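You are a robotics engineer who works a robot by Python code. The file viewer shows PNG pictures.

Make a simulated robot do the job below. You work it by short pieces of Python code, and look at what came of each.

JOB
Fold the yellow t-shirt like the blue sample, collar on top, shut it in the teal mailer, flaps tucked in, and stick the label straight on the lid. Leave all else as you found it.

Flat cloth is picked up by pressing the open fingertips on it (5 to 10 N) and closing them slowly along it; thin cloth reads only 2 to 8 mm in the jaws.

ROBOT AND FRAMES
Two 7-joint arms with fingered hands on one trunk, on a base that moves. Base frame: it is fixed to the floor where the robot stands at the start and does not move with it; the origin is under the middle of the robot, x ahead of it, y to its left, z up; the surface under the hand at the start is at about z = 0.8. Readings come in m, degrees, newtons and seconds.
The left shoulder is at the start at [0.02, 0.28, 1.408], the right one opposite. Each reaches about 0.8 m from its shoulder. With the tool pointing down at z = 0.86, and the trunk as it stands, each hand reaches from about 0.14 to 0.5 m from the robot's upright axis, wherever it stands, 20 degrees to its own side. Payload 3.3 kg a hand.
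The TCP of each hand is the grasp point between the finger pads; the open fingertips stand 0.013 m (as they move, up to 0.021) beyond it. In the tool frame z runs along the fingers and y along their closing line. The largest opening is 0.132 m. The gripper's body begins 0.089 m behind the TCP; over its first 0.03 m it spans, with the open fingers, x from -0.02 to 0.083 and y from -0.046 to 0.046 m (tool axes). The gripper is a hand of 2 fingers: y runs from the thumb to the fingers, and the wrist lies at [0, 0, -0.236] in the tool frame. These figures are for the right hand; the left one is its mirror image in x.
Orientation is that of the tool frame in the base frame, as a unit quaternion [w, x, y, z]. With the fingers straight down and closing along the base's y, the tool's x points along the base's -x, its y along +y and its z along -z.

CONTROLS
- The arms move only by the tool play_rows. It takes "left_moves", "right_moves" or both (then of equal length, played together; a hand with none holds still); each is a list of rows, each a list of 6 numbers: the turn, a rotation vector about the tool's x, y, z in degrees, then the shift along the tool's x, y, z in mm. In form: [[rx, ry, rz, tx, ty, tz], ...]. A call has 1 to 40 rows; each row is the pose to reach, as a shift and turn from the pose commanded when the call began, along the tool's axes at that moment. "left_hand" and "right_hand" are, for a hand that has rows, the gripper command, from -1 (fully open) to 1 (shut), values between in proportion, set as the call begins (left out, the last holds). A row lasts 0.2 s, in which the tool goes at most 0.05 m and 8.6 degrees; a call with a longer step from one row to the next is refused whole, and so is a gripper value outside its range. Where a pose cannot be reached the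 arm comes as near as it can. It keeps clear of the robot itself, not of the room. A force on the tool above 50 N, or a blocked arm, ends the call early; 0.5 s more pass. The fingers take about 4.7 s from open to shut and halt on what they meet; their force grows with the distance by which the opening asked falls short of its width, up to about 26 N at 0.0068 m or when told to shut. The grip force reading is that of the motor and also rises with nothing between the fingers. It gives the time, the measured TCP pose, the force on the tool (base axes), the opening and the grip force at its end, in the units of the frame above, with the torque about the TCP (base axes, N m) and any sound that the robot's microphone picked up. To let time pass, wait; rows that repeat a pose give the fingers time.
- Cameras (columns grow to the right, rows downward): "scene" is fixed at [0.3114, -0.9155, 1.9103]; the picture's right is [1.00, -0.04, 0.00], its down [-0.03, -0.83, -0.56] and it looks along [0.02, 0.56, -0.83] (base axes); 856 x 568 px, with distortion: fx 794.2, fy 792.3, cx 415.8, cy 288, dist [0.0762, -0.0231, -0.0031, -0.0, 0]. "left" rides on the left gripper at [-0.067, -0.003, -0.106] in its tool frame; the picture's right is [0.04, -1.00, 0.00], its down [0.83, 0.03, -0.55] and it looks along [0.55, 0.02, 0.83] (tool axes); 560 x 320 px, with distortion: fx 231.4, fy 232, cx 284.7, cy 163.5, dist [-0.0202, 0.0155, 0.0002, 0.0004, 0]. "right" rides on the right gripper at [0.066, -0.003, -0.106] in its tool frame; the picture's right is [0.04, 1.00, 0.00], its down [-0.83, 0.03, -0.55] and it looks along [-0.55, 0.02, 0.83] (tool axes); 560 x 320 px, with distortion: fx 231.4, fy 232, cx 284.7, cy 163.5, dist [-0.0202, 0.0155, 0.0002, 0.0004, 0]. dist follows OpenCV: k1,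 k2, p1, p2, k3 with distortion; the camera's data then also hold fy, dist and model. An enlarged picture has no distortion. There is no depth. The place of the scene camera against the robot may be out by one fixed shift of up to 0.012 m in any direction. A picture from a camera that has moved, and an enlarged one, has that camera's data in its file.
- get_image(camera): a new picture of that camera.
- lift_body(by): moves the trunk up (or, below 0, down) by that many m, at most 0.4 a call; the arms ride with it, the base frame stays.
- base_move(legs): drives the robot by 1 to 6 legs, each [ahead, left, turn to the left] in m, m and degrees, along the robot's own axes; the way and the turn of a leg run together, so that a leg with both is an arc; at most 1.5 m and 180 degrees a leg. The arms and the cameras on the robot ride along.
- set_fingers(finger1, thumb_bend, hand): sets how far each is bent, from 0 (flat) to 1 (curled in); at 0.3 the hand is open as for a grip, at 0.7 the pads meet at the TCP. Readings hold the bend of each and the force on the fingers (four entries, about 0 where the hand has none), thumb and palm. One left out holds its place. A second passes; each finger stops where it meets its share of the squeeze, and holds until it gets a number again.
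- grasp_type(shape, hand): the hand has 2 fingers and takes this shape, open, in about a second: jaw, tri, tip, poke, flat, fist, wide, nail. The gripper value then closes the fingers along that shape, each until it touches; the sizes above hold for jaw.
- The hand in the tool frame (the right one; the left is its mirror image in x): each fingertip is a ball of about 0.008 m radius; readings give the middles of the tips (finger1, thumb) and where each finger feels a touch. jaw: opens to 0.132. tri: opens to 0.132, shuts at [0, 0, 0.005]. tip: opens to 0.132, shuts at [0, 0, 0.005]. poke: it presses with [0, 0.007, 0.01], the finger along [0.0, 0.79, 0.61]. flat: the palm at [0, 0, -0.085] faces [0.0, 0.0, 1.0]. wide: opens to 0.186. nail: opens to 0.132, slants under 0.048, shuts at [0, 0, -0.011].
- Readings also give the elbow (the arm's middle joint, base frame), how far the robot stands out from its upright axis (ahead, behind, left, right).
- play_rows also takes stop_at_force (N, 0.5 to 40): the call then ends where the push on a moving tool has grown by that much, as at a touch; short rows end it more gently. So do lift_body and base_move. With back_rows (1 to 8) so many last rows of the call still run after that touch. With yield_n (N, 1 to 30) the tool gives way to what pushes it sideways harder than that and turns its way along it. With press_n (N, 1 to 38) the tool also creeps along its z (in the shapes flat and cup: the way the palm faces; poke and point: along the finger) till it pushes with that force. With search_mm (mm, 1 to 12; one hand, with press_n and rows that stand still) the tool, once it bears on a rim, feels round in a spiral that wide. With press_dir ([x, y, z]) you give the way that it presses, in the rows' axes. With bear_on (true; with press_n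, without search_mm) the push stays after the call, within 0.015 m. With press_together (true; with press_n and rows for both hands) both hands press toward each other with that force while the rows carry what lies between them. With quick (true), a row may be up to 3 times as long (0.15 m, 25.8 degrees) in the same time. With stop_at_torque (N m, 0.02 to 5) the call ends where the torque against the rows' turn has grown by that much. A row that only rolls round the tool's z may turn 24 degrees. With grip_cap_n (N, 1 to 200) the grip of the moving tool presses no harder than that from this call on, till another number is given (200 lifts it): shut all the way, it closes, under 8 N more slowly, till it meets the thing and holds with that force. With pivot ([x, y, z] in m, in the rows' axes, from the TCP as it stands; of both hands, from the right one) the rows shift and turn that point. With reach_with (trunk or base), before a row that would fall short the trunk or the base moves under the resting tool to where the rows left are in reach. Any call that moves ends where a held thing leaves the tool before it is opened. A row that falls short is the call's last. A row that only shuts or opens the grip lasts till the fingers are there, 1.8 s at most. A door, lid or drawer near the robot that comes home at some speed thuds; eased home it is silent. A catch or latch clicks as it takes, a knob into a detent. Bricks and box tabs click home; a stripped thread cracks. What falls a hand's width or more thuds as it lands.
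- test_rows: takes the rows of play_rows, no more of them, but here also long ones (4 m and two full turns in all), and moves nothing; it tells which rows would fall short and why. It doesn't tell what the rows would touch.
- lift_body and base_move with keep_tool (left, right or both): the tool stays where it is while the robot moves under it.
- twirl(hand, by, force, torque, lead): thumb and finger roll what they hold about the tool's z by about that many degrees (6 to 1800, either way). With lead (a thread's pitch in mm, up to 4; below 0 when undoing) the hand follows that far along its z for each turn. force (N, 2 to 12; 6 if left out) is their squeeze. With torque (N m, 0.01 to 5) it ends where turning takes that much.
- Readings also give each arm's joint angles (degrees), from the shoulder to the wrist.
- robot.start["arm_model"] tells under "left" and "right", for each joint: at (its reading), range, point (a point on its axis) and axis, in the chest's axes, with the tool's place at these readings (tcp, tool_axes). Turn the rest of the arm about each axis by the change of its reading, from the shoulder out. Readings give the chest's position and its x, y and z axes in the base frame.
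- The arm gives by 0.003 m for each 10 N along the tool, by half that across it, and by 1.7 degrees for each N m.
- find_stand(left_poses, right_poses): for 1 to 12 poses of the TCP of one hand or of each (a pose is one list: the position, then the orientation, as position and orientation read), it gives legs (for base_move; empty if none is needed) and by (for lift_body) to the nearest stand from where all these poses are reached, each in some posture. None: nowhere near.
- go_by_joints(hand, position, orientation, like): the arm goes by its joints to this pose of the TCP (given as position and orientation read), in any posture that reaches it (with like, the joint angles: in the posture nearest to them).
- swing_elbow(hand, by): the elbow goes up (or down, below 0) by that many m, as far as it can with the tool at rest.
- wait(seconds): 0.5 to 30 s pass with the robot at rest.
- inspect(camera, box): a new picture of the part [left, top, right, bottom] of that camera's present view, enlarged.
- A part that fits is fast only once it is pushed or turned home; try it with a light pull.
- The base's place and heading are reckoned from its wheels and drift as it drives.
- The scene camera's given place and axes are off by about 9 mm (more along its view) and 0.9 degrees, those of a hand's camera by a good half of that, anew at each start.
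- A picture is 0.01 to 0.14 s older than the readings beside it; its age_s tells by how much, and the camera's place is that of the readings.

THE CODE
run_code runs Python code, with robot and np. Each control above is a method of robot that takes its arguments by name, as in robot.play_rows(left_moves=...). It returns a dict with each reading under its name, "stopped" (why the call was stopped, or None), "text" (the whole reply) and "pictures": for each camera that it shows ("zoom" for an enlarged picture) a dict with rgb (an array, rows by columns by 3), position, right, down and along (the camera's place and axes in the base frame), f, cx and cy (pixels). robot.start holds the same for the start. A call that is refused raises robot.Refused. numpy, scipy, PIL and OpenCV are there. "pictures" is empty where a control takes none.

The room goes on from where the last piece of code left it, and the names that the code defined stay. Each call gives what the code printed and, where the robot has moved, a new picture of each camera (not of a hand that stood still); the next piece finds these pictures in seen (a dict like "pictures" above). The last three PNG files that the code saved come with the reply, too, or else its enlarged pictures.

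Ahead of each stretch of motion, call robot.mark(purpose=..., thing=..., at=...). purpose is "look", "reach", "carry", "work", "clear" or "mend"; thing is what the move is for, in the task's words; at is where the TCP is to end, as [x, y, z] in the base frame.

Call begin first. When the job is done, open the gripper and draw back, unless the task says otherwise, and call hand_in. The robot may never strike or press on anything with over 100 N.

Request:
begin()

```text
The code runs in /workdir/runs/start0.
t: 0.0
left_position: [0.2785, 0.0533, 0.9749]
left_orientation: [0.0, 0.0, 1.0, 0.001]
left_force: [0.0, 0.0, 0.0]
left_ft_torque: [0.0, 0.0, 0.0]
left_width: 0.1318
left_grasp_force: 0.0
left_shape: jaw
left_bend: [0.3, 0.3]
left_finger forces: [0.0, 0.0, 0.1, 0.1, 0.0, 0.0]
left_fingertips: [[-0.0003, 0.0736, 0.005], [0.0002, -0.0754, 0.0049]]
left_joint angles: [11.0, -4.7, -46.3, 103.1, 11.4, -114.4, 125.8]
left_elbow: [0.094, 0.236, 1.128]
right_position: [0.226, -0.5692, 0.9535]
right_orientation: [-0.001, 0.0, 1.0, 0.0]
right_force: [0.0, 0.0, 0.0]
right_ft_torque: [0.0, 0.0, 0.0]
right_width: 0.1318
right_grasp_force: 0.0
right_shape: jaw
right_bend: [0.3, 0.3]
right_finger forces: [0.1, 0.1, 0.1, 0.0, 0.1, 0.0]
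right_fingertips: [[-0.0003, 0.0741, 0.0044], [0.0004, -0.0734, 0.0045]]
right_joint angles: [-6.4, 78.2, -14.9, 90.1, -68.6, -11.9, -1.3]
right_elbow: [0.04, -0.564, 1.338]
trunk travel left (down, up): [-0.689, 0.072]
robot x, y, heading: [-0.0014, 0.0006, 0.1]
stands out: [0.37, 0.28, 0.34, 0.65]
chest position: [0.0029, -0.0035, 1.4068]
chest axes: [[1.0, 0.0, -0.0028], [0.0, 1.0, 0.0025], [0.0028, -0.0025, 1.0]]
at 0 s; pictures: scene, right, left
```

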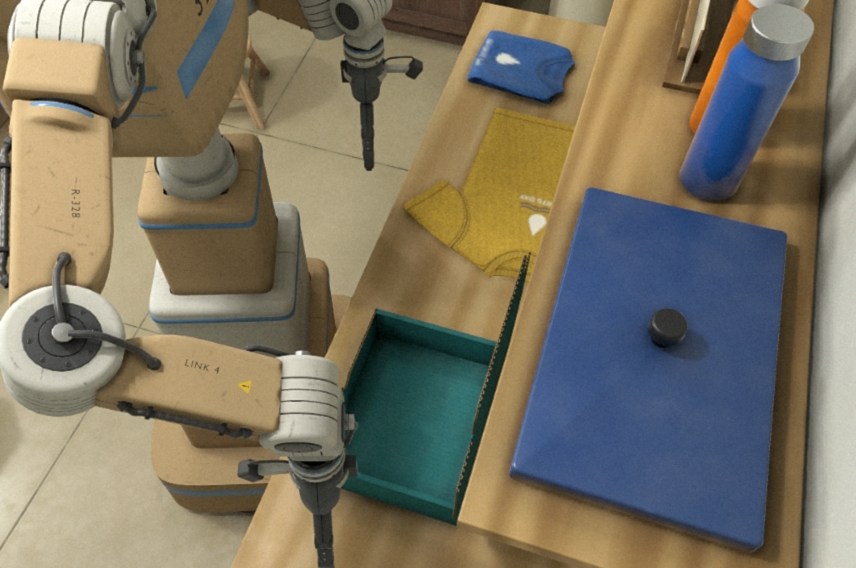

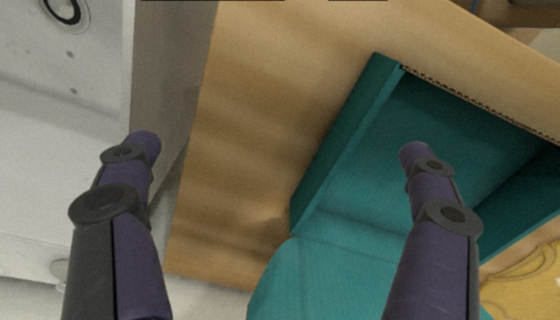

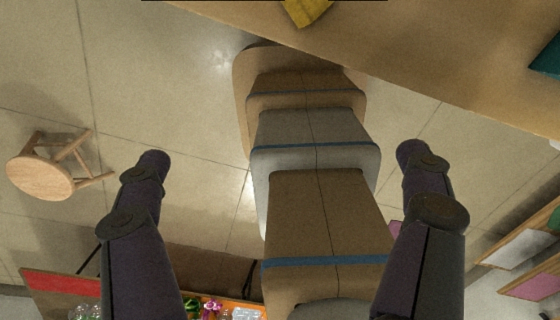

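```python
import json
from PIL import Image
print(robot.start.keys())
print(json.dumps(robot.start['arm_model'], default=lambda o: np.asarray(o).tolist()))
for k,v in robot.start['pictures'].items():
    print(k, {a:b for a,b in v.items() if a!='rgb'})
r=robot.inspect(camera='scene', box=[380,0,680,300])
Image.fromarray(r['pictures']['zoom']['rgb']).save('a.png')
print({a:b for a,b in r['pictures']['zoom'].items() if a!='rgb'}, r['pictures']['zoom']['rgb'].shape)
r=robot.inspect(camera='scene', box=[280,230,600,568])
Image.fromarray(r['pictures']['zoom']['rgb']).save('b.png')
r=robot.inspect(camera='scene', box=[450,10,610,120])
Image.fromarray(r['pictures']['zoom']['rgb']).save('c.png')
```

```text
dict_keys(['stopped', 'text', 't', 'left_position', 'left_orientation', 'left_force', 'left_ft_torque', 'left_width', 'left_grasp_force', 'left_shape', 'left_bend', 'left_finger forces', 'left_fingertips', 'left_joint angles', 'left_elbow', 'right_position', 'right_orientation', 'right_force', 'right_ft_torque', 'right_width', 'right_grasp_force', 'right_shape', 'right_bend', 'right_finger forces', 'right_fingertips', 'right_joint angles', 'right_elbow', 'trunk travel left (down, up)', 'robot x, y, heading', 'stands out', 'chest position', 'chest axes', 'pictures', 'arm_model'])
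{"left": {"at": [11.04, -4.73, -46.27, 103.13, 11.42, -114.44, 125.84], "range": [[-66.0, 170.0], [-23.0, 147.0], [-147.0, 147.0], [2.0, 144.0], [-84.0, 84.0], [-115.0, 115.0], [-172.0, 172.0]], "point": [[0.0173, 0.2177, 0.0004], [0.0173, 0.2837, 0.0002], [0.0341, 0.2763, -0.0852], [0.0923, 0.2386, -0.2789], [0.2218, 0.0967, -0.2233], [0.2739, 0.0591, -0.1936], [0.2741, 0.0588, -0.2486]], "axis": [[0.0, -1.0, 0.0025], [0.9811, 0.0005, 0.1934], [-0.1928, 0.0849, 0.9776], [-0.7199, -0.6892, -0.0821], [-0.3392, 0.2461, 0.908], [-0.5858, -0.8105, 0.0009], [-0.0042, 0.0041, 1.0]], "slides": [false, false, false, false, false, false, false], "tcp": [0.2749, 0.0581, -0.43], "tool_axes": [[-1.0, 0.0002, -0.0042], [0.0002, 1.0, -0.0041], [0.0042, -0.0041, -1.0]]}, "right": {"at": [-6.36, 78.21, -14.88, 90.1, -68.63, -11.87, -1.26], "range": [[-66.0, 170.0], [-23.0, 147.0], [-147.0, 147.0], [2.0, 144.0], [-84.0, 84.0], [-115.0, 115.0], [-172.0, 172.0]], "point": [[0.0172, -0.2107, 0.0015], [0.0172, -0.2767, 0.0016], [0.0153, -0.3623, -0.0159], [0.0372, -0.5605, -0.0669], [0.2214, -0.5776, -0.1429], [0.2219, -0.5634, -0.2122], [0.222, -0.5636, -0.2672]], "axis": [[0.0, -1.0, 0.0025], [-0.9941, 0.0003, 0.1088], [-0.0222, -0.9794, -0.2007], [0.3583, -0.1953, 0.913], [-0.0206, -0.9793, -0.2013], [0.9998, -0.0215, 0.0022], [0.0021, -0.0044, -1.0]], "slides": [false, false, false, false, false, false, false], "tcp": [0.2224, -0.5644, -0.4485], "tool_axes": [[-1.0, -0.0004, -0.0021], [-0.0004, 1.0, -0.0044], [0.0021, -0.0044, -1.0]]}}
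scene {'position': array([ 0.3114, -0.9155,  1.9103]), 'right': array([ 0.9992, -0.0401,  0.    ]), 'down': array([-0.0331, -0.8267, -0.5616]), 'along': array([ 0.0225,  0.5612, -0.8274]), 'f': 794.2, 'cx': 415.8, 'cy': 288.0, 'fy': 792.3, 'dist': array([ 0.0762, -0.0231, -0.0031, -0.    ,  0.    ]), 'model': 'radial', 'age_s': 0.082}
right {'position': array([ 0.1599, -0.5725,  1.0595]), 'right': array([-4.110e-02,  9.991e-01,  5.000e-04]), 'down': array([0.8343, 0.034 , 0.5503]), 'along': array([ 0.5498,  0.0231, -0.835 ]), 'f': 231.4, 'cx': 284.7, 'cy': 163.5, 'fy': 232.0, 'dist': array([-0.0202,  0.0155,  0.0002,  0.0004,  0.    ]), 'model': 'radial', 'age_s': 0.07}
left {'position': array([0.3446, 0.0496, 1.08  ]), 'right': array([-4.110e-02, -9.992e-01, -9.000e-04]), 'down': array([-0.8318,  0.0337,  0.554 ]), 'along': array([-0.5535,  0.0234, -0.8325]), 'f': 231.4, 'cx': 284.7, 'cy': 163.5, 'fy': 232.0, 'dist': array([-0.0202,  0.0155,  0.0002,  0.0004,  0.    ]), 'model': 'radial', 'age_s': 0.063}
{'position': array([ 0.3114, -0.9155,  1.9103]), 'right': array([ 0.9992, -0.0401,  0.    ]), 'down': array([-0.0331, -0.8267, -0.5616]), 'along': array([ 0.0225,  0.5612, -0.8274]), 'f': 1519.1, 'cx': 211.4, 'cy': 545.1, 'age_s': 0.082} (569, 856, 3)
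at 0 s; pictures: a.png, b.png, c.png
```

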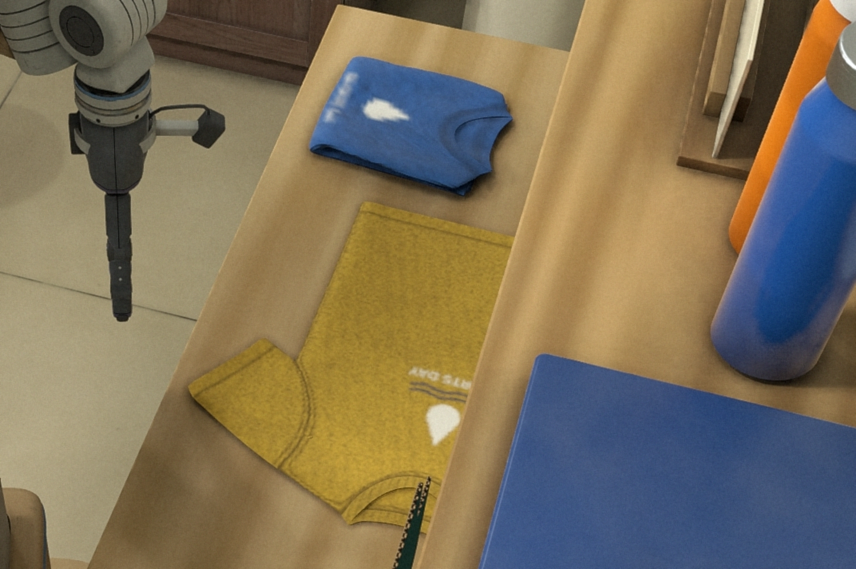

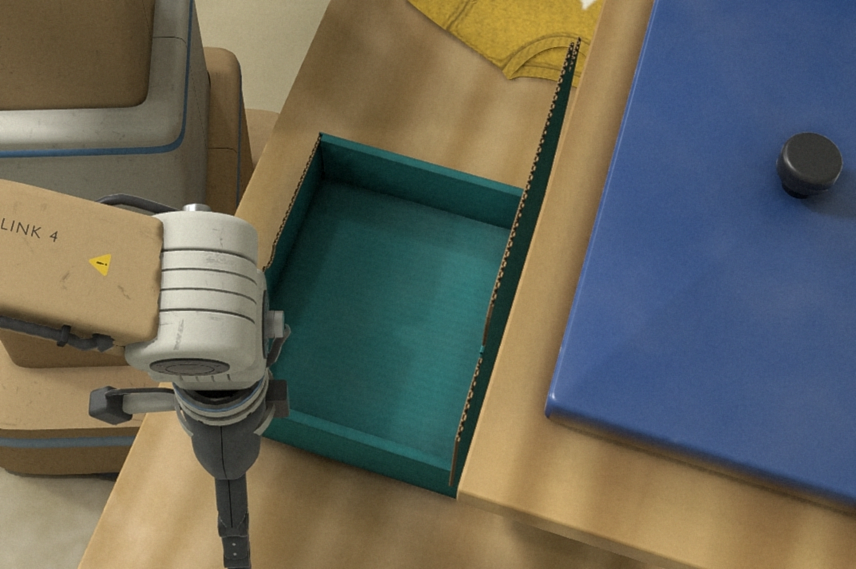

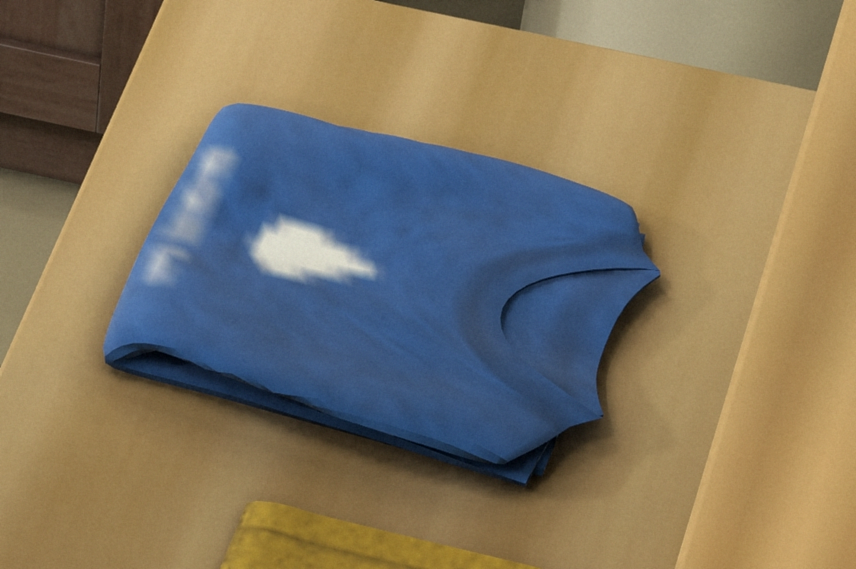

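```python
import cv2, time
from scipy.spatial.transform import Rotation as Rot
np.set_printoptions(precision=4, suppress=True, linewidth=160)
def ray(pic,u,v):
    f=pic['f']; fy=pic.get('fy',f)
    K=np.array([[f,0,pic['cx']],[0,fy,pic['cy']],[0,0,1.]])
    d=np.array(pic.get('dist',np.zeros(5)),float)
    p=cv2.undistortPoints(np.array([[[u,v]]],float),K,d)[0,0]
    r=np.array(pic['right'])*p[0]+np.array(pic['down'])*p[1]+np.array(pic['along'])
    return np.array(pic['position'],float), r/np.linalg.norm(r)
def onz(pic,u,v,z):
    o,d=ray(pic,u,v); return o+d*(z-o[2])/d[2]
def proj(pic,P):
    P=np.atleast_2d(np.array(P,float))-np.array(pic['position'])
    Q=np.stack([P@np.array(pic['right']),P@np.array(pic['down']),P@np.array(pic['along'])],1)
    f=pic['f']; fy=pic.get('fy',f)
    K=np.array([[f,0,pic['cx']],[0,fy,pic['cy']],[0,0,1.]])
    d=np.array(pic.get('dist',np.zeros(5)),float)
    return cv2.projectPoints(Q,np.zeros(3),np.zeros(3),K,d)[0][:,0]
def tri(*obs):
    A=np.zeros((3,3));b=np.zeros(3);rs=[]
    for pic,u,v in obs:
        o,d=ray(pic,u,v);M=np.eye(3)-np.outer(d,d);A+=M;b+=M@o;rs.append((o,M))
    p=np.linalg.solve(A,b)
    return p,[round(float(np.linalg.norm(M@(p-o))),4) for o,M in rs]
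def zoom(cam,box,name=None):
    z=robot.inspect(camera=cam,box=box)['pictures']['zoom']
    if name: Image.fromarray(z['rgb']).save(name)
    return z
S0=robot.start['pictures']['scene'];R0=robot.start['pictures']['right'];L0=robot.start['pictures']['left']
zr0=zoom('right',[0,0,560,320],'a.png')
zr1=zoom('right',[260,20,560,320],'b.png')
zl0=zoom('left',[200,0,560,200],'c.png')
for n,(u,v) in dict(tablecornerfar=(484,3),tableedge=(232,567),tableedge2=(400,200),sleeve1=(404,207),sleeve2=(443,181),armpit=(462,190),hem=(496,109),hemx=(573,126),neck=(487,275),boxfl=(376,310),s1=(469,80),s2=(492,31),s3=(574,63),s4=(549,101)).items():
    print(n,onz(S0,u,v,0.8))
```

```text
tablecornerfar [0.5219 0.5896 0.8   ]
tableedge [ 0.075  -0.6097  0.8   ]
tableedge2 [0.3206 0.033  0.8   ]
sleeve1 [0.3273 0.0161 0.8   ]
sleeve2 [0.4016 0.0758 0.8   ]
armpit [0.4353 0.0524 0.8   ]
hem [0.5176 0.2602 0.8   ]
hemx [0.6624 0.2063 0.8   ]
neck [ 0.4641 -0.1405  0.8   ]
boxfl [ 0.2739 -0.2039  0.8   ]
s1 [0.4705 0.346  0.8   ]
s2 [0.531  0.4955 0.8   ]
s3 [0.6907 0.3864 0.8   ]
s4 [0.625  0.2777 0.8   ]
at 0 s; pictures: a.png, b.png, c.png
```

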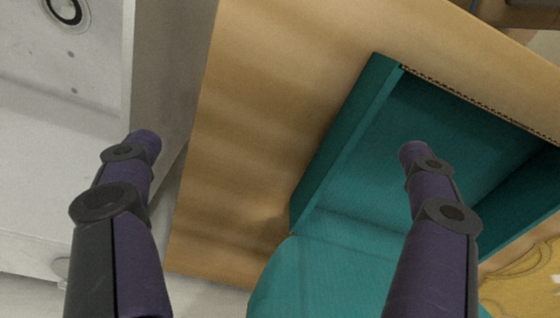

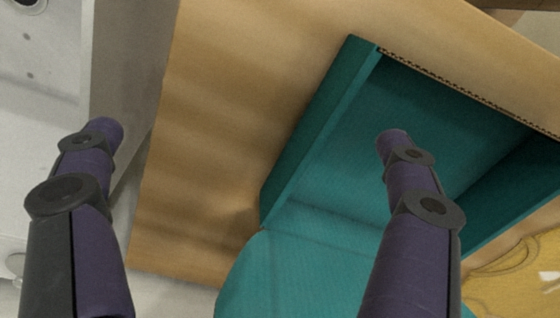

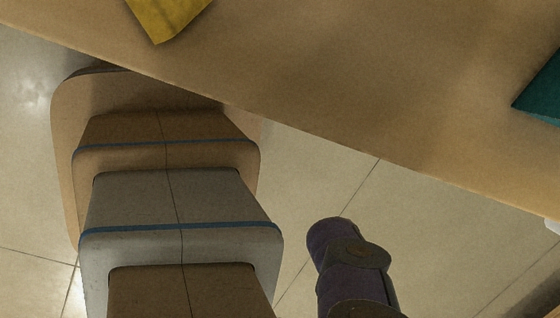

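```python
a=onz(S0,232,567,0.8);b=onz(S0,484,3,0.8)
d=(b-a)/np.linalg.norm(b-a); ang=np.degrees(np.arctan2(d[0],d[1])); print(ang)
TH=np.radians(-ang)
U=np.array([np.cos(TH),np.sin(TH),0]);V=np.array([-np.sin(TH),np.cos(TH),0]);Z=np.array([0,0,1.])
RT=np.stack([U,V,Z],1)
def W(u,v,z): return U*u+V*v+Z*z
def T(p): return RT.T@np.array(p)
def topview(pic,u0,u1,v0,v1,z,ppm=1000,grid=0.05):
    # picture up = +u (away from robot), left = +v
    us=np.arange(u1,u0,-1/ppm);vs=np.arange(v1,v0,-1/ppm)
    vv,uu=np.meshgrid(vs,us)
    P=uu[...,None]*U+vv[...,None]*V+Z*z
    px=proj(pic,P.reshape(-1,3)).reshape(len(us),len(vs),2).astype(np.float32)
    dep=(P-np.array(pic['position']))@np.array(pic['along'])
    px[dep<0.02]=-100
    im=cv2.remap(pic['rgb'],px[...,0],px[...,1],cv2.INTER_CUBIC).copy()
    if grid:
        ov=im.copy()
        for u in np.arange(np.ceil(u0/grid)*grid,u1,grid):
            y=int(round((u1-u)*ppm));cv2.line(ov,(0,y),(im.shape[1],y),(255,255,255),1);cv2.putText(im,'%.2f'%u,(2,y-2),0,0.4,(255,0,0),1);cv2.putText(ov,'%.2f'%u,(2,y-2),0,0.4,(255,0,0),1)
        for v in np.arange(np.ceil(v0/grid)*grid,v1,grid):
            x=int(round((v1-v)*ppm));cv2.line(ov,(x,0),(x,im.shape[0]),(255,255,255),1);cv2.putText(im,'%.2f'%v,(x+2,12),0,0.4,(255,0,0),1);cv2.putText(ov,'%.2f'%v,(x+2,12),0,0.4,(255,0,0),1)
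        im=cv2.addWeighted(im,0.75,ov,0.25,0)
    return im
def save(im,n): Image.fromarray(im).save(n)
save(topview(S0,0.2,0.8,-0.6,0.8,0.8),'a.png')
save(topview(R0,0.2,1.0,-0.7,0.4,0.8),'b.png')
zs=zoom('scene',[400,90,600,290],'c.png')
print(T(S0['position']),T(robot.start['left_position']),T(robot.start['right_position']))
```

```text
20.4349450160954
[ 0.6114 -0.7492  1.9103] [0.2424 0.1472 0.9749] [ 0.4105 -0.4545  0.9535]
at 0 s; pictures: a.png, b.png, c.png
```

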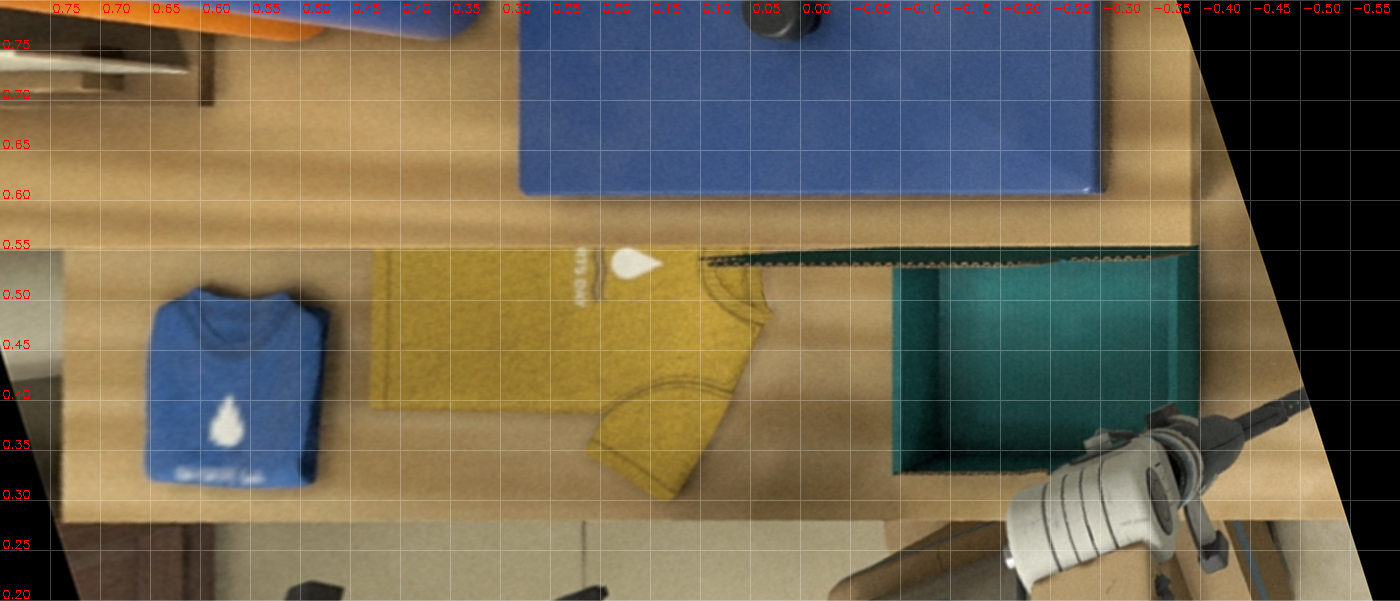

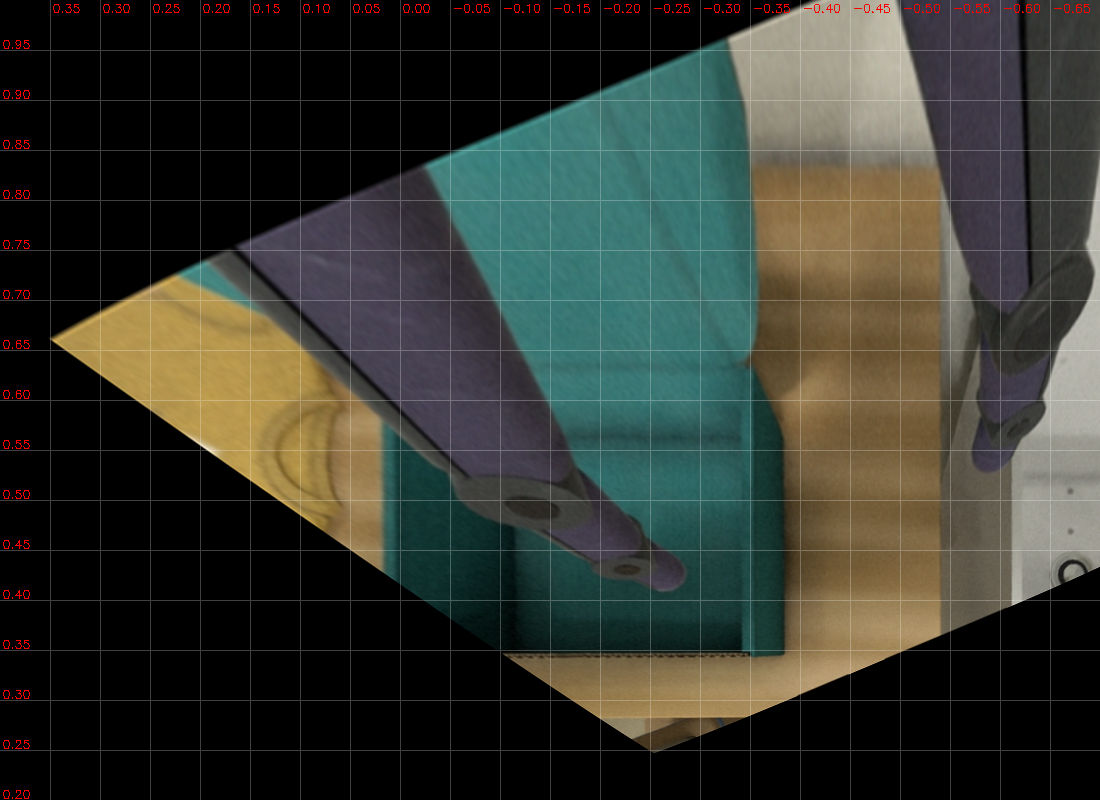

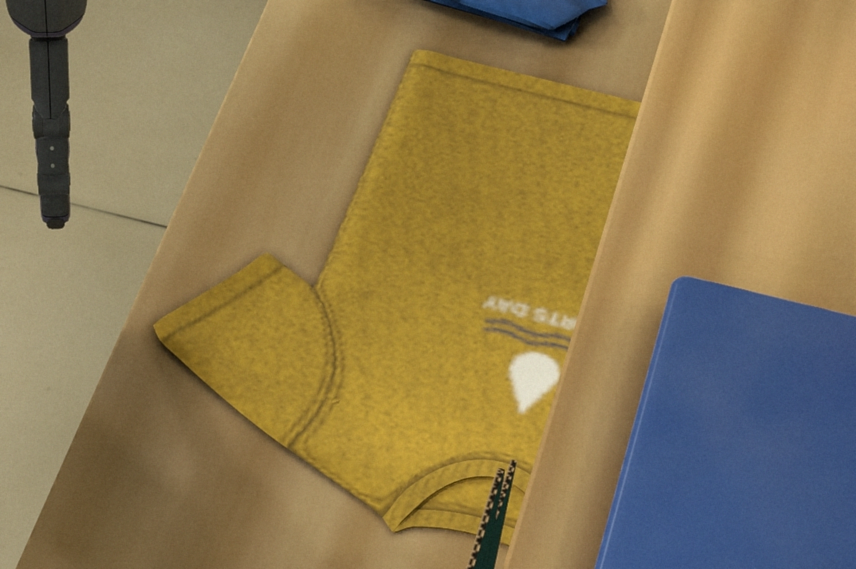

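```python
for p in [(832,2),(820,250),(805,560),(611,2),(461,524),(600,562)]:
    print(p,T(onz(S0,*p,0.8)))
z1=zoom('scene',[460,20,590,110]); z2=zoom('scene',[470,215,560,290])
im=z1['rgb'].astype(float); im=(np.clip(im/255*1.3,0,1)**0.8*255).astype(np.uint8); save(im,'a.png')
save(z2['rgb'],'b.png')
z3=zoom('scene',[100,60,400,540],'c.png')
```

```text
(832, 2) [0.9977 0.9539 0.8   ]
(820, 250) [1.0109 0.2564 0.8   ]
(805, 560) [ 1.0133 -0.2927  0.8   ]
(611, 2) [0.5473 0.8208 0.8   ]
(461, 524) [ 0.5616 -0.3939  0.8   ]
(600, 562) [ 0.7548 -0.3838  0.8   ]
at 0 s; pictures: a.png, b.png, c.png
```

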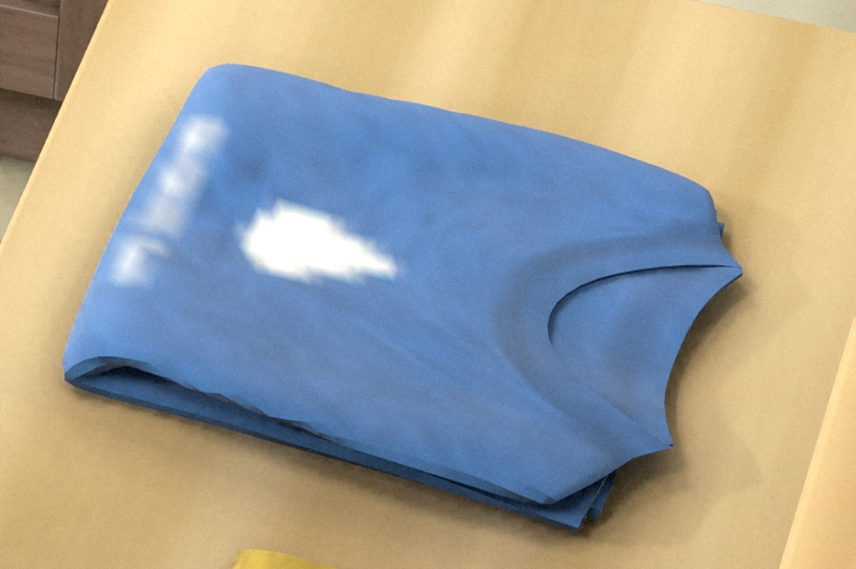

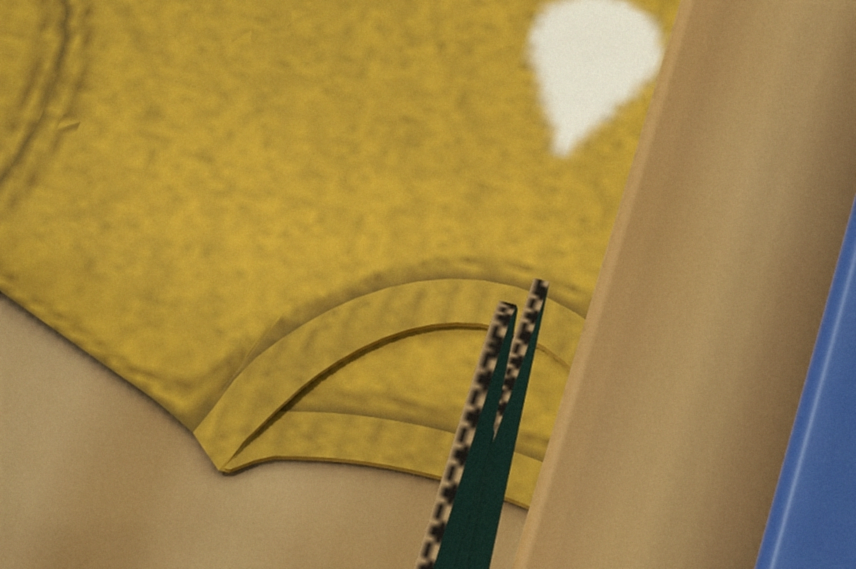

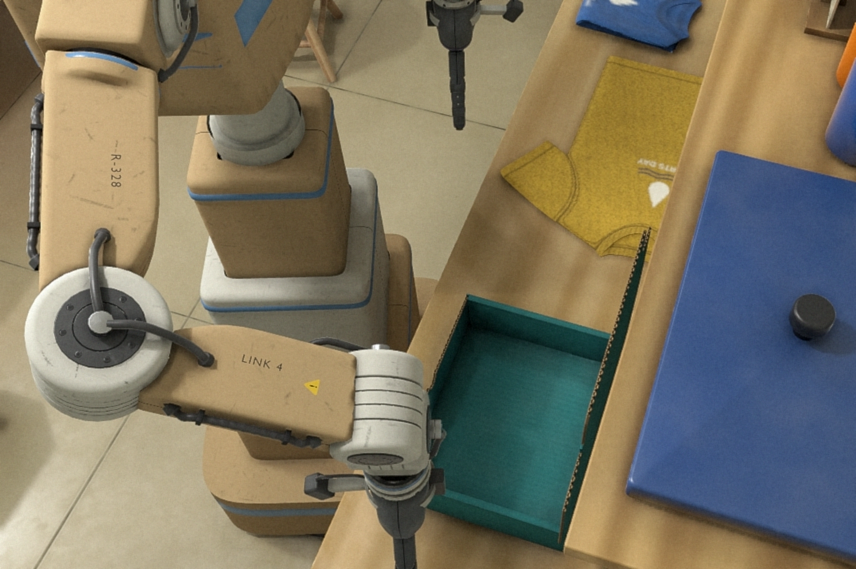

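```python
from scipy.optimize import least_squares
AM=robot.start['arm_model']
def fk(side,q,chest_p,chest_R):
    m=AM[side]; R=np.eye(3); t=np.zeros(3); pts=[]
    for i in range(7):
        p=np.array(m['point'][i]);a=np.array(m['axis'][i],float);a/=np.linalg.norm(a)
        pts.append(R@p+t)
        Ri=Rot.from_rotvec(a*np.radians(q[i]-m['at'][i])).as_matrix()
        t=t+R@(p-Ri@p);R=R@Ri
    tcp=R@np.array(m['tcp'])+t
    Rt=R@np.array(m['tool_axes']).T
    return chest_p+chest_R@tcp, chest_R@Rt, [chest_p+chest_R@p for p in pts]
def q2R(q): return Rot.from_quat([q[1],q[2],q[3],q[0]]).as_matrix()
def R2q(R):
    x,y,z,w=Rot.from_matrix(R).as_quat(); return [float(w),float(x),float(y),float(z)]
st=robot.start
cp=np.array(st['chest position']);cR=np.array(st['chest axes']).T
for s in ('left','right'):
    p,R,pts=fk(s,st[s+'_joint angles'],cp,cR);print(p,st[s+'_position']);print(R,'\n',q2R(st[s+'_orientation']));print(np.array(pts))
def ik(side,p,R,cp,cR,q0,wq=0.002,margin=3):
    rg=np.array(AM[side]['range'])
    lo=rg[:,0]+margin;hi=rg[:,1]-margin
    q0=np.clip(q0,lo+0.01,hi-0.01)
    def f(q):
        pp,RR,_=fk(side,q,cp,cR)
        return np.r_[(pp-p)*100,Rot.from_matrix(RR@R.T).as_rotvec()*20,(q-q0)*wq*0.2]
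    r=least_squares(f,q0,bounds=(lo,hi),xtol=1e-6,ftol=1e-6,max_nfev=60)
    return r.x,np.linalg.norm(r.fun[:3])/100,np.degrees(np.linalg.norm(r.fun[3:6])/20)
def toolR(yaw=0,fwd=0,side=0):
    """in bench frame: yaw 0 = closing along v, tool x=-u. fwd: fingers tilt toward +u; side: toward +v"""
    R0=np.array([[-1,0,0],[0,1,0],[0,0,-1.]]).T
    return RT@Rot.from_euler('x',side,degrees=True).as_matrix()@Rot.from_euler('y',-fwd,degrees=True).as_matrix()@Rot.from_euler('z',yaw,degrees=True).as_matrix()@R0
rng=np.random.default_rng(0)
def ikall(side,p,R,cp,cR,n=10):
    rg=np.array(AM[side]['range']);out=[]
    for k in range(n):
        q0=rng.uniform(rg[:,0],rg[:,1])*0.7+0.3*rg.mean(1)
        q,e,a=ik(side,p,R,cp,cR,q0,wq=0.0002)
        if e<0.002 and a<1: out.append(q)
    return out
for h in (1.41,1.25):
  c=W(0.05,0.23,h)
  for side,v in (('left',0.41),('right',0.075)):
    for yaw in (90,-90):
      for u,z,fw in ((0.46,0.81,0),(0.62,0.82,20)):
        sol=ikall(side,W(u,v,z),toolR(yaw,fw),c,RT,6)
        print(h,side,yaw,u,[np.round(q).astype(int).tolist() for q in sol[:3]])
```

```text
[0.2763 0.0558 0.9757] [0.2785, 0.0533, 0.9749]
[[-1.      0.0016  0.001 ]
 [ 0.0016  1.     -0.0009]
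 [-0.001  -0.0009 -1.    ]] 
 [[-1.     0.     0.   ]
 [ 0.     1.     0.002]
 [ 0.     0.002 -1.   ]]
[[0.0202 0.2142 1.4077]
 [0.0202 0.2802 1.4077]
 [0.0367 0.2731 1.3222]
 [0.0942 0.2359 1.1282]
 [0.2239 0.0938 1.1828]
 [0.2761 0.0561 1.2121]
 [0.2761 0.0559 1.1571]]
[ 0.2237 -0.5668  0.956 ] [0.226, -0.5692, 0.9535]
[[-1.     -0.0011 -0.0012]
 [-0.001   1.     -0.0023]
 [ 0.0012 -0.0023 -1.    ]] 
 [[-1.     0.    -0.002]
 [ 0.     1.     0.   ]
 [ 0.002  0.    -1.   ]]
[[ 0.0201 -0.2142  1.4077]
 [ 0.0201 -0.2802  1.4077]
 [ 0.0181 -0.3658  1.3899]
 [ 0.0399 -0.5638  1.3383]
 [ 0.2238 -0.5807  1.2616]
 [ 0.224  -0.5663  1.1923]
 [ 0.224  -0.5664  1.1373]]
1.41 left 90 0.46 [[58, -8, -138, 20, -42, 21, -38], [48, -4, -50, 11, -44, -39, -109], [42, -1, -40, 22, -41, -50, -115]]
1.41 left 90 0.62 []
1.41 left -90 0.46 [[42, -1, -40, 22, -41, -50, 66], [53, -11, 123, 7, 43, 27, -109], [28, -9, -10, 40, 10, -68, 4]]
1.41 left -90 0.62 []
1.41 right 90 0.46 [[32, -16, -3, 30, 25, -62, 169], [60, -19, 144, 29, 26, 28, 47], [46, -6, -42, 12, -38, -46, -116]]
1.41 right 90 0.62 []
1.41 right -90 0.46 [[46, -6, -42, 11, -37, -45, 64], [45, -18, 19, 7, 37, -43, -28], [47, -7, -43, 9, -37, -44, 63]]
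1.41 right -90 0.62 []
1.25 left 90 0.46 [[78, 15, -103, 72, -71, -6, -32], [29, 0, -35, 77, 54, -110, 160], [75, 15, -97, 71, -75, -10, -35]]
1.25 left 90 0.62 [[44, -16, -4, 46, 37, -68, 155], [43, -14, -7, 48, 31, -70, 162], [72, 4, -86, 33, -57, -20, -68]]
1.25 left -90 0.46 [[23, -4, -17, 84, 9, -107, 9], [70, 15, -86, 68, -81, -18, 140], [22, -6, -14, 84, 0, -107, 15]]
1.25 left -90 0.62 [[41, -4, -16, 53, -6, -75, 22], [69, 4, -78, 32, -57, -26, 106], [63, 5, -56, 34, -55, -43, 91]]
1.25 right 90 0.46 [[77, 12, -102, 69, -72, -7, -32], [69, 12, -86, 65, -81, -18, -39], [81, 11, -110, 71, -67, -2, -28]]
1.25 right 90 0.62 [[57, 2, -40, 37, -47, -56, -105], [67, 1, -69, 28, -55, -33, -82], [65, 2, -60, 30, -54, -40, -88]]
1.25 right -90 0.46 [[69, 12, -86, 65, -81, -18, 141], [69, 12, -86, 65, -81, -18, 141], [78, 11, -104, 70, -71, -6, 149]]
1.25 right -90 0.62 [[54, 1, -36, 39, -44, -60, 70], [46, -2, -22, 47, -25, -71, 45], [54, 1, -35, 40, -43, -61, 69]]
at 0 s; pictures: none, as the robot has not moved
```

```python
def margin(side,q):
    rg=np.array(AM[side]['range']);return float(np.min(np.minimum(q-rg[:,0],rg[:,1]-q)))
def ikc(side,p,R,cp,cR,q0,wc=0.03,wq=0.01):
    rg=np.array(AM[side]['range']);lo=rg[:,0]+0.5;hi=rg[:,1]-0.5
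    q0=np.clip(q0,lo+0.01,hi-0.01)
    def f(q):
        pp,RR,_=fk(side,q,cp,cR)
        m=np.minimum(q-rg[:,0],rg[:,1]-q)
        return np.r_[(pp-p)*1000,Rot.from_matrix(RR@R.T).as_rotvec()*200,(q-q0)*wq,np.maximum(0,25-m)*wc]
    r=least_squares(f,q0,bounds=(lo,hi),xtol=1e-4,ftol=1e-4,max_nfev=40)
    return r.x,np.linalg.norm(r.fun[:3])/1000,np.degrees(np.linalg.norm(r.fun[3:6])/200)
t0=time.time()
for h in (1.33,1.27):
  c=W(0.04,0.23,h)
  for side,v,sg,yaw,q0 in (('right',0.075,1,90,[60,30,-80,60,-70,-10,-35]),('left',0.41,-1,-90,[23,-4,-17,84,9,-107,9])):
    q=np.array(q0,float)
    print('h',h,side,yaw)
    for u,z,fw,sd in ((0.46,0.81,0,0),(0.40,0.97,15,15),(0.30,1.13,25,30),(0.45,0.97,20,15),(0.60,0.82,15,0)):
        q,e,a=ikc(side,W(u,v,z),toolR(yaw,fw,sg*sd),c,RT,q)
        pts=fk(side,q,c,RT)[2]
        print('  ',u,z,np.round(q).astype(int),'err %.3f %.1f'%(e,a),'elb',T(pts[3]).round(2),'j5',T(pts[4]).round(2),'j6',T(pts[5]).round(2))
print(time.time()-t0)
```

```text
h 1.33 right 90
   0.46 0.81 [  66    3 -102   44  -64   -8  -49] err 0.000 0.0 elb [ 0.32 -0.04  1.21] j5 [0.47 0.07 1.12] j6 [0.46 0.07 1.05]
   0.4 0.97 [ 80  37 -96 120 -65 -25 -12] err 0.000 0.0 elb [ 0.3  -0.2   1.29] j5 [ 0.35 -0.01  1.26] j6 [0.34 0.02 1.19]
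   0.3 1.13 [ 144   40 -146  143  -21   -1    4] err 0.038 12.6 elb [ 0.21 -0.22  1.51] j5 [ 0.27 -0.07  1.39] j6 [ 0.29 -0.04  1.33]
   0.45 0.97 [ 101   28 -129  113  -37  -21  -10] err 0.000 0.0 elb [ 0.32 -0.16  1.37] j5 [ 0.37 -0.01  1.25] j6 [0.37 0.02 1.18]
   0.6 0.82 [  67  -12 -146   14  -33   23  -30] err 0.011 3.1 elb [0.31 0.03 1.2 ] j5 [0.48 0.08 1.11] j6 [0.52 0.07 1.05]
h 1.33 left -90
   0.46 0.81 [ 24  -6 -14  65   4 -89  11] err 0.000 0.0 elb [0.2  0.48 1.08] j5 [0.39 0.42 1.05] j6 [0.46 0.41 1.05]
   0.4 0.97 [   6   -4  -12  123   21 -113   -4] err 0.000 0.0 elb [0.12 0.49 1.04] j5 [0.28 0.45 1.15] j6 [0.34 0.47 1.19]
   0.3 1.13 [  29   28  -59  143   83 -114    2] err 0.110 1.1 elb [0.2  0.63 1.1 ] j5 [0.23 0.46 1.2 ] j6 [0.27 0.48 1.25]
   0.45 0.97 [  18    7  -30  113   60 -109  -22] err 0.000 0.0 elb [0.17 0.53 1.06] j5 [0.32 0.43 1.15] j6 [0.37 0.47 1.18]
   0.6 0.82 [ 54  -9 -12  12   0 -51  15] err 0.003 0.7 elb [0.3  0.46 1.18] j5 [0.47 0.43 1.08] j6 [0.53 0.41 1.05]
h 1.27 right 90
   0.46 0.81 [  75    9 -104   61  -69   -5  -37] err 0.000 0.0 elb [ 0.34 -0.06  1.19] j5 [0.47 0.07 1.12] j6 [0.46 0.07 1.05]
   0.4 0.97 [  98   36 -105  126  -63  -15   -1] err 0.000 0.0 elb [ 0.31 -0.2   1.3 ] j5 [ 0.34 -0.    1.26] j6 [0.34 0.02 1.19]
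   0.3 1.13 [ 163   36 -146  143  -20   14   15] err 0.034 11.4 elb [ 0.15 -0.21  1.5 ] j5 [ 0.24 -0.06  1.4 ] j6 [ 0.27 -0.03  1.34]
   0.45 0.97 [ 113   27 -130  119  -39  -14   -3] err 0.000 0.0 elb [ 0.31 -0.16  1.36] j5 [ 0.36 -0.    1.25] j6 [0.37 0.02 1.18]
   0.6 0.82 [  78  -10 -144   25  -40   25  -30] err 0.000 0.0 elb [0.33 0.02 1.19] j5 [0.5  0.09 1.1 ] j6 [0.54 0.07 1.05]
h 1.27 left -90
   0.46 0.81 [  24   -5  -17   77   10 -102    7] err 0.000 0.0 elb [0.2  0.48 1.02] j5 [0.39 0.42 1.03] j6 [0.46 0.41 1.05]
   0.4 0.97 [   5  -14   -4  131    0 -114    5] err 0.017 6.7 elb [0.11 0.44 0.99] j5 [0.27 0.46 1.11] j6 [0.32 0.47 1.17]
   0.3 1.13 [  44   28  -69  143   83 -114   15] err 0.143 6.8 elb [0.25 0.63 1.08] j5 [0.24 0.44 1.17] j6 [0.28 0.46 1.22]
   0.45 0.97 [  15  -14   -1  121    1 -114    5] err 0.004 1.6 elb [0.16 0.44 1.  ] j5 [0.32 0.46 1.13] j6 [0.36 0.47 1.18]
   0.6 0.82 [ 44  -7 -13  44   0 -74  15] err 0.000 0.0 elb [0.28 0.47 1.08] j5 [0.47 0.43 1.05] j6 [0.54 0.41 1.05]
0.7590479850769043
at 0 s; pictures: none, as the robot has not moved
```

```python
q0=np.array(st['left_joint angles'])
pL=np.array([0.35,0.18,1.03]);RL=toolR(180,15,0)
for seed in ([60,40,-80,100,-70,-10,50],[30,30,-60,100,-60,-40,30]):
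    q,e,a=ikc('left',pL,RL,cp,cR,np.array(seed,float));print(q.round(),e,a)
    for s in np.linspace(0,1,7):
        p,R,pts=fk('left',q0+(q-q0)*s,cp,cR);print('  ',T(p).round(3),(RT.T@R[:,2]).round(2),T(pts[3]).round(2),T(pts[5]).round(2))
# search top pose tilts
for ub in (0.0,0.04):
  for h in (1.27,):
    c=W(ub,0.23,h)
    for fw in (-15,0,15):
      for sd in (30,45,60,75):
        q,e,a=ikc('right',W(0.32,0.075,1.13),toolR(90,fw,sd),c,RT,np.array([90,50,-100,120,-60,-15,0.]))
        pts=fk('right',q,c,RT)[2]
        print(ub,h,fw,sd,np.round(q).astype(int),'err %.3f %.1f'%(e,a),'elb',T(pts[3]).round(2),'j6',T(pts[5]).round(2))
```

```text
[  88.   29. -110.  120.  -67.  -25.   67.] 2.5353358805412547e-06 0.0011148475808778738
   [0.239 0.149 0.976] [ 0. -0. -1.] [0.01 0.25 1.13] [0.24 0.15 1.21]
   [0.346 0.149 1.036] [ 0.46  0.09 -0.88] [0.05 0.3  1.15] [0.24 0.13 1.24]
   [0.398 0.115 1.093] [ 0.73 -0.02 -0.68] [0.09 0.34 1.18] [0.23 0.12 1.25]
   [0.399 0.084 1.109] [ 0.78 -0.21 -0.59] [0.12 0.38 1.22] [0.21 0.13 1.25]
   [0.368 0.096 1.083] [ 0.67 -0.32 -0.67] [0.14 0.42 1.28] [0.21 0.17 1.24]
   [0.323 0.17  1.043] [ 0.49 -0.24 -0.84] [0.14 0.45 1.33] [0.21 0.23 1.24]
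   [0.265 0.291 1.03 ] [ 0.26 -0.   -0.97] [0.13 0.47 1.39] [0.2  0.29 1.26]
[  85.   30. -105.  119.  -71.  -26.   66.] 4.127271158406874e-06 0.0018208177465024306
   [0.239 0.149 0.976] [ 0. -0. -1.] [0.01 0.25 1.13] [0.24 0.15 1.21]
   [0.343 0.153 1.032] [ 0.45  0.1  -0.89] [0.05 0.3  1.15] [0.24 0.13 1.24]
   [0.397 0.123 1.087] [ 0.72 -0.01 -0.7 ] [0.09 0.34 1.18] [0.23 0.13 1.25]
   [0.399 0.094 1.104] [ 0.77 -0.19 -0.6 ] [0.11 0.38 1.22] [0.22 0.14 1.25]
   [0.37  0.105 1.08 ] [ 0.67 -0.3  -0.68] [0.13 0.42 1.27] [0.21 0.18 1.24]
   [0.324 0.174 1.043] [ 0.49 -0.23 -0.84] [0.14 0.45 1.32] [0.21 0.23 1.24]
   [0.265 0.291 1.03 ] [ 0.26 -0.   -0.97] [0.13 0.48 1.38] [0.2  0.29 1.26]
0.0 1.27 -15 30 [ 118   41 -104  106  -62   47  -16] err 0.000 0.0 elb [ 0.23 -0.22  1.38] j6 [ 0.38 -0.04  1.33]
0.0 1.27 -15 45 [105  52 -93 107 -60  47 -23] err 0.000 0.0 elb [ 0.21 -0.26  1.32] j6 [ 0.38 -0.09  1.29]
0.0 1.27 -15 60 [ 93  59 -89 106 -49  52 -29] err 0.000 0.0 elb [ 0.19 -0.28  1.28] j6 [ 0.38 -0.12  1.24]
0.0 1.27 -15 75 [ 82  63 -89 104 -33  59 -32] err 0.000 0.0 elb [ 0.17 -0.29  1.25] j6 [ 0.38 -0.15  1.19]
0.0 1.27 0 30 [116  50 -94 123 -62  29  -4] err 0.000 0.0 elb [ 0.2  -0.25  1.36] j6 [ 0.32 -0.04  1.33]
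0.0 1.27 0 45 [101  62 -85 124 -54  30 -12] err 0.000 0.0 elb [ 0.17 -0.29  1.31] j6 [ 0.32 -0.09  1.3 ]
0.0 1.27 0 60 [ 92  71 -88 123 -38  34 -19] err 0.000 0.0 elb [ 0.14 -0.31  1.28] j6 [ 0.32 -0.13  1.25]
0.0 1.27 0 75 [ 81  75 -93 119 -18  41 -24] err 0.000 0.0 elb [ 0.12 -0.32  1.26] j6 [ 0.32 -0.15  1.19]
0.0 1.27 15 30 [118  55 -91 140 -61  11   9] err 0.000 0.0 elb [ 0.19 -0.27  1.36] j6 [ 0.26 -0.04  1.33]
0.0 1.27 15 45 [103  69 -85 140 -49  10  -2] err 0.000 0.0 elb [ 0.14 -0.31  1.3 ] j6 [ 0.26 -0.09  1.29]
0.0 1.27 15 60 [ 93  80 -91 138 -30  14 -14] err 0.000 0.0 elb [ 0.1  -0.33  1.28] j6 [ 0.26 -0.12  1.24]
0.0 1.27 15 75 [  83   83 -100  133   -9   21  -23] err 0.000 0.0 elb [ 0.08 -0.33  1.26] j6 [ 0.26 -0.15  1.19]
0.04 1.27 -15 30 [117  47 -98 118 -62  44  -8] err 0.000 0.0 elb [ 0.25 -0.24  1.37] j6 [ 0.38 -0.04  1.33]
0.04 1.27 -15 45 [102  58 -87 118 -59  44 -16] err 0.000 0.0 elb [ 0.23 -0.28  1.31] j6 [ 0.38 -0.09  1.29]
0.04 1.27 -15 60 [ 93  66 -88 118 -45  48 -23] err 0.000 0.0 elb [ 0.2  -0.3   1.28] j6 [ 0.38 -0.12  1.24]
0.04 1.27 -15 75 [ 82  69 -91 114 -29  55 -29] err 0.000 0.0 elb [ 0.19 -0.31  1.25] j6 [ 0.38 -0.15  1.19]
0.04 1.27 0 30 [117  54 -90 134 -61  28   4] err 0.000 0.0 elb [ 0.23 -0.27  1.36] j6 [ 0.32 -0.04  1.33]
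0.04 1.27 0 45 [103  68 -85 135 -52  28  -5] err 0.000 0.0 elb [ 0.19 -0.31  1.31] j6 [ 0.32 -0.09  1.3 ]
0.04 1.27 0 60 [ 93  77 -90 133 -36  31 -16] err 0.000 0.0 elb [ 0.15 -0.32  1.28] j6 [ 0.32 -0.13  1.25]
0.04 1.27 0 75 [ 84  81 -97 128 -17  38 -24] err 0.000 0.0 elb [ 0.13 -0.33  1.26] j6 [ 0.32 -0.15  1.19]
0.04 1.27 15 30 [ 160   41 -146  143  -22   14   11] err 0.009 3.0 elb [ 0.16 -0.22  1.48] j6 [ 0.28 -0.04  1.33]
0.04 1.27 15 45 [ 152   63 -146  143  -24   14   -2] err 0.010 3.4 elb [ 0.15 -0.3   1.39] j6 [ 0.28 -0.09  1.29]
0.04 1.27 15 60 [ 142   81 -146  143  -21   15  -15] err 0.006 1.9 elb [ 0.11 -0.33  1.31] j6 [ 0.27 -0.13  1.24]
0.04 1.27 15 75 [  85   90 -105  141   -9   19  -26] err 0.000 0.0 elb [ 0.09 -0.34  1.26] j6 [ 0.26 -0.15  1.19]
at 0 s; pictures: none, as the robot has not moved
```

```python
from scipy.spatial.transform import Slerp
LAST={'r':robot.start}
CMD={}
def upd(r,sync=()):
    LAST['r']=r
    for s in ('left','right'):
        if s in sync or s not in CMD:
            CMD[s]=(np.array(r[s+'_position'],float),q2R(r[s+'_orientation']))
def show(r,sides=('left','right')):
    print('t',r['t'],'stopped',r['stopped'])
    for s in sides:
        R=RT.T@q2R(r[s+'_orientation'])
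        print(' ',s,'uvz',T(r[s+'_position']).round(4),'z',R[:,2].round(2),'y',R[:,1].round(2),'F',T(r[s+'_force']).round(1),'w',r[s+'_width'],'g',r[s+'_grasp_force'],'q',np.round(r[s+'_joint angles']).astype(int).tolist(),'elb',T(r[s+'_elbow']).round(2))
    print('  base',r['robot x, y, heading'],'chest',T(r['chest position']).round(3))
upd(robot.start,('left','right'))
robot.mark(purpose='reach',thing='yellow t-shirt',at=pL.tolist())
r=robot.go_by_joints(hand='left',position=pL.tolist(),orientation=R2q(RL),like=[85,30,-105,119,-71,-26,66])
upd(r,('left',));show(r);print(r['text'])
L1=robot.get_image(camera='left')['pictures']['left']
save(cv2.resize(L1['rgb'],None,fx=2,fy=2,interpolation=cv2.INTER_CUBIC),'a.png')
save(topview(L1,0.2,0.9,-0.55,0.8,0.8),'b.png')
```

```text
t 3.2 stopped None
  left uvz [0.265  0.2903 1.0299] z [ 0.26 -0.   -0.97] y [ 0. -1.  0.] F [-0.1 -0.3  0. ] w 0.1318 g 0.1 q [84, 31, -104, 120, -72, -27, 67] elb [0.12 0.48 1.37]
  right uvz [ 0.4108 -0.4541  0.9536] z [-0.  0. -1.] y [-0.35  0.94  0.  ] F [0.  0.2 0. ] w 0.1318 g 0.0 q [-6, 78, -15, 90, -69, -12, -2] elb [ 0.23 -0.51  1.34]
  base [-0.0014, 0.0006, 0.1] chest [ 0.004 -0.001  1.407]
t: 3.2
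left_position: [0.3497, 0.1795, 1.0299]
left_orientation: [0.025, 0.976, -0.174, 0.129]
left_force: [-0.2, -0.2, 0.0]
left_ft_torque: [0.03, -0.04, 0.01]
left_width: 0.1318
left_grasp_force: 0.1
left_shape: jaw
left_bend: [0.3, 0.3]
left_finger forces: [0.0, 0.0, 0.0, 0.1, 0.0, 0.0]
left_fingertips: [[-0.0003, 0.0736, 0.005], [0.0002, -0.0754, 0.0049]]
left_joint angles: [84.1, 30.7, -103.5, 120.5, -71.9, -26.8, 66.7]
left_elbow: [0.283, 0.405, 1.374]
right_position: [0.2264, -0.569, 0.9536]
right_orientation: [-0.002, 0.0, 1.0, 0.001]
right_force: [0.1, 0.2, 0.0]
right_ft_torque: [-0.04, 0.02, -0.01]
right_width: 0.1318
right_grasp_force: 0.0
right_shape: jaw
right_bend: [0.3, 0.3]
right_finger forces: [0.0, 0.1, 0.0, 0.0, 0.1, 0.1]
right_fingertips: [[-0.0003, 0.0741, 0.0044], [0.0004, -0.0734, 0.0045]]
right_joint angles: [-6.4, 78.2, -14.9, 89.8, -68.6, -11.7, -1.6]
right_elbow: [0.04, -0.564, 1.338]
trunk travel left (down, up): [-0.689, 0.072]
robot x, y, heading: [-0.0014, 0.0006, 0.1]
stands out: [0.39, 0.28, 0.47, 0.65]
chest position: [0.0039, -0.0022, 1.4068]
chest axes: [[1.0, 0.0, -0.0035], [0.0, 1.0, 0.0016], [0.0035, -0.0016, 1.0]]
at 3 s; pictures: scene, left, a.png, b.png
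```

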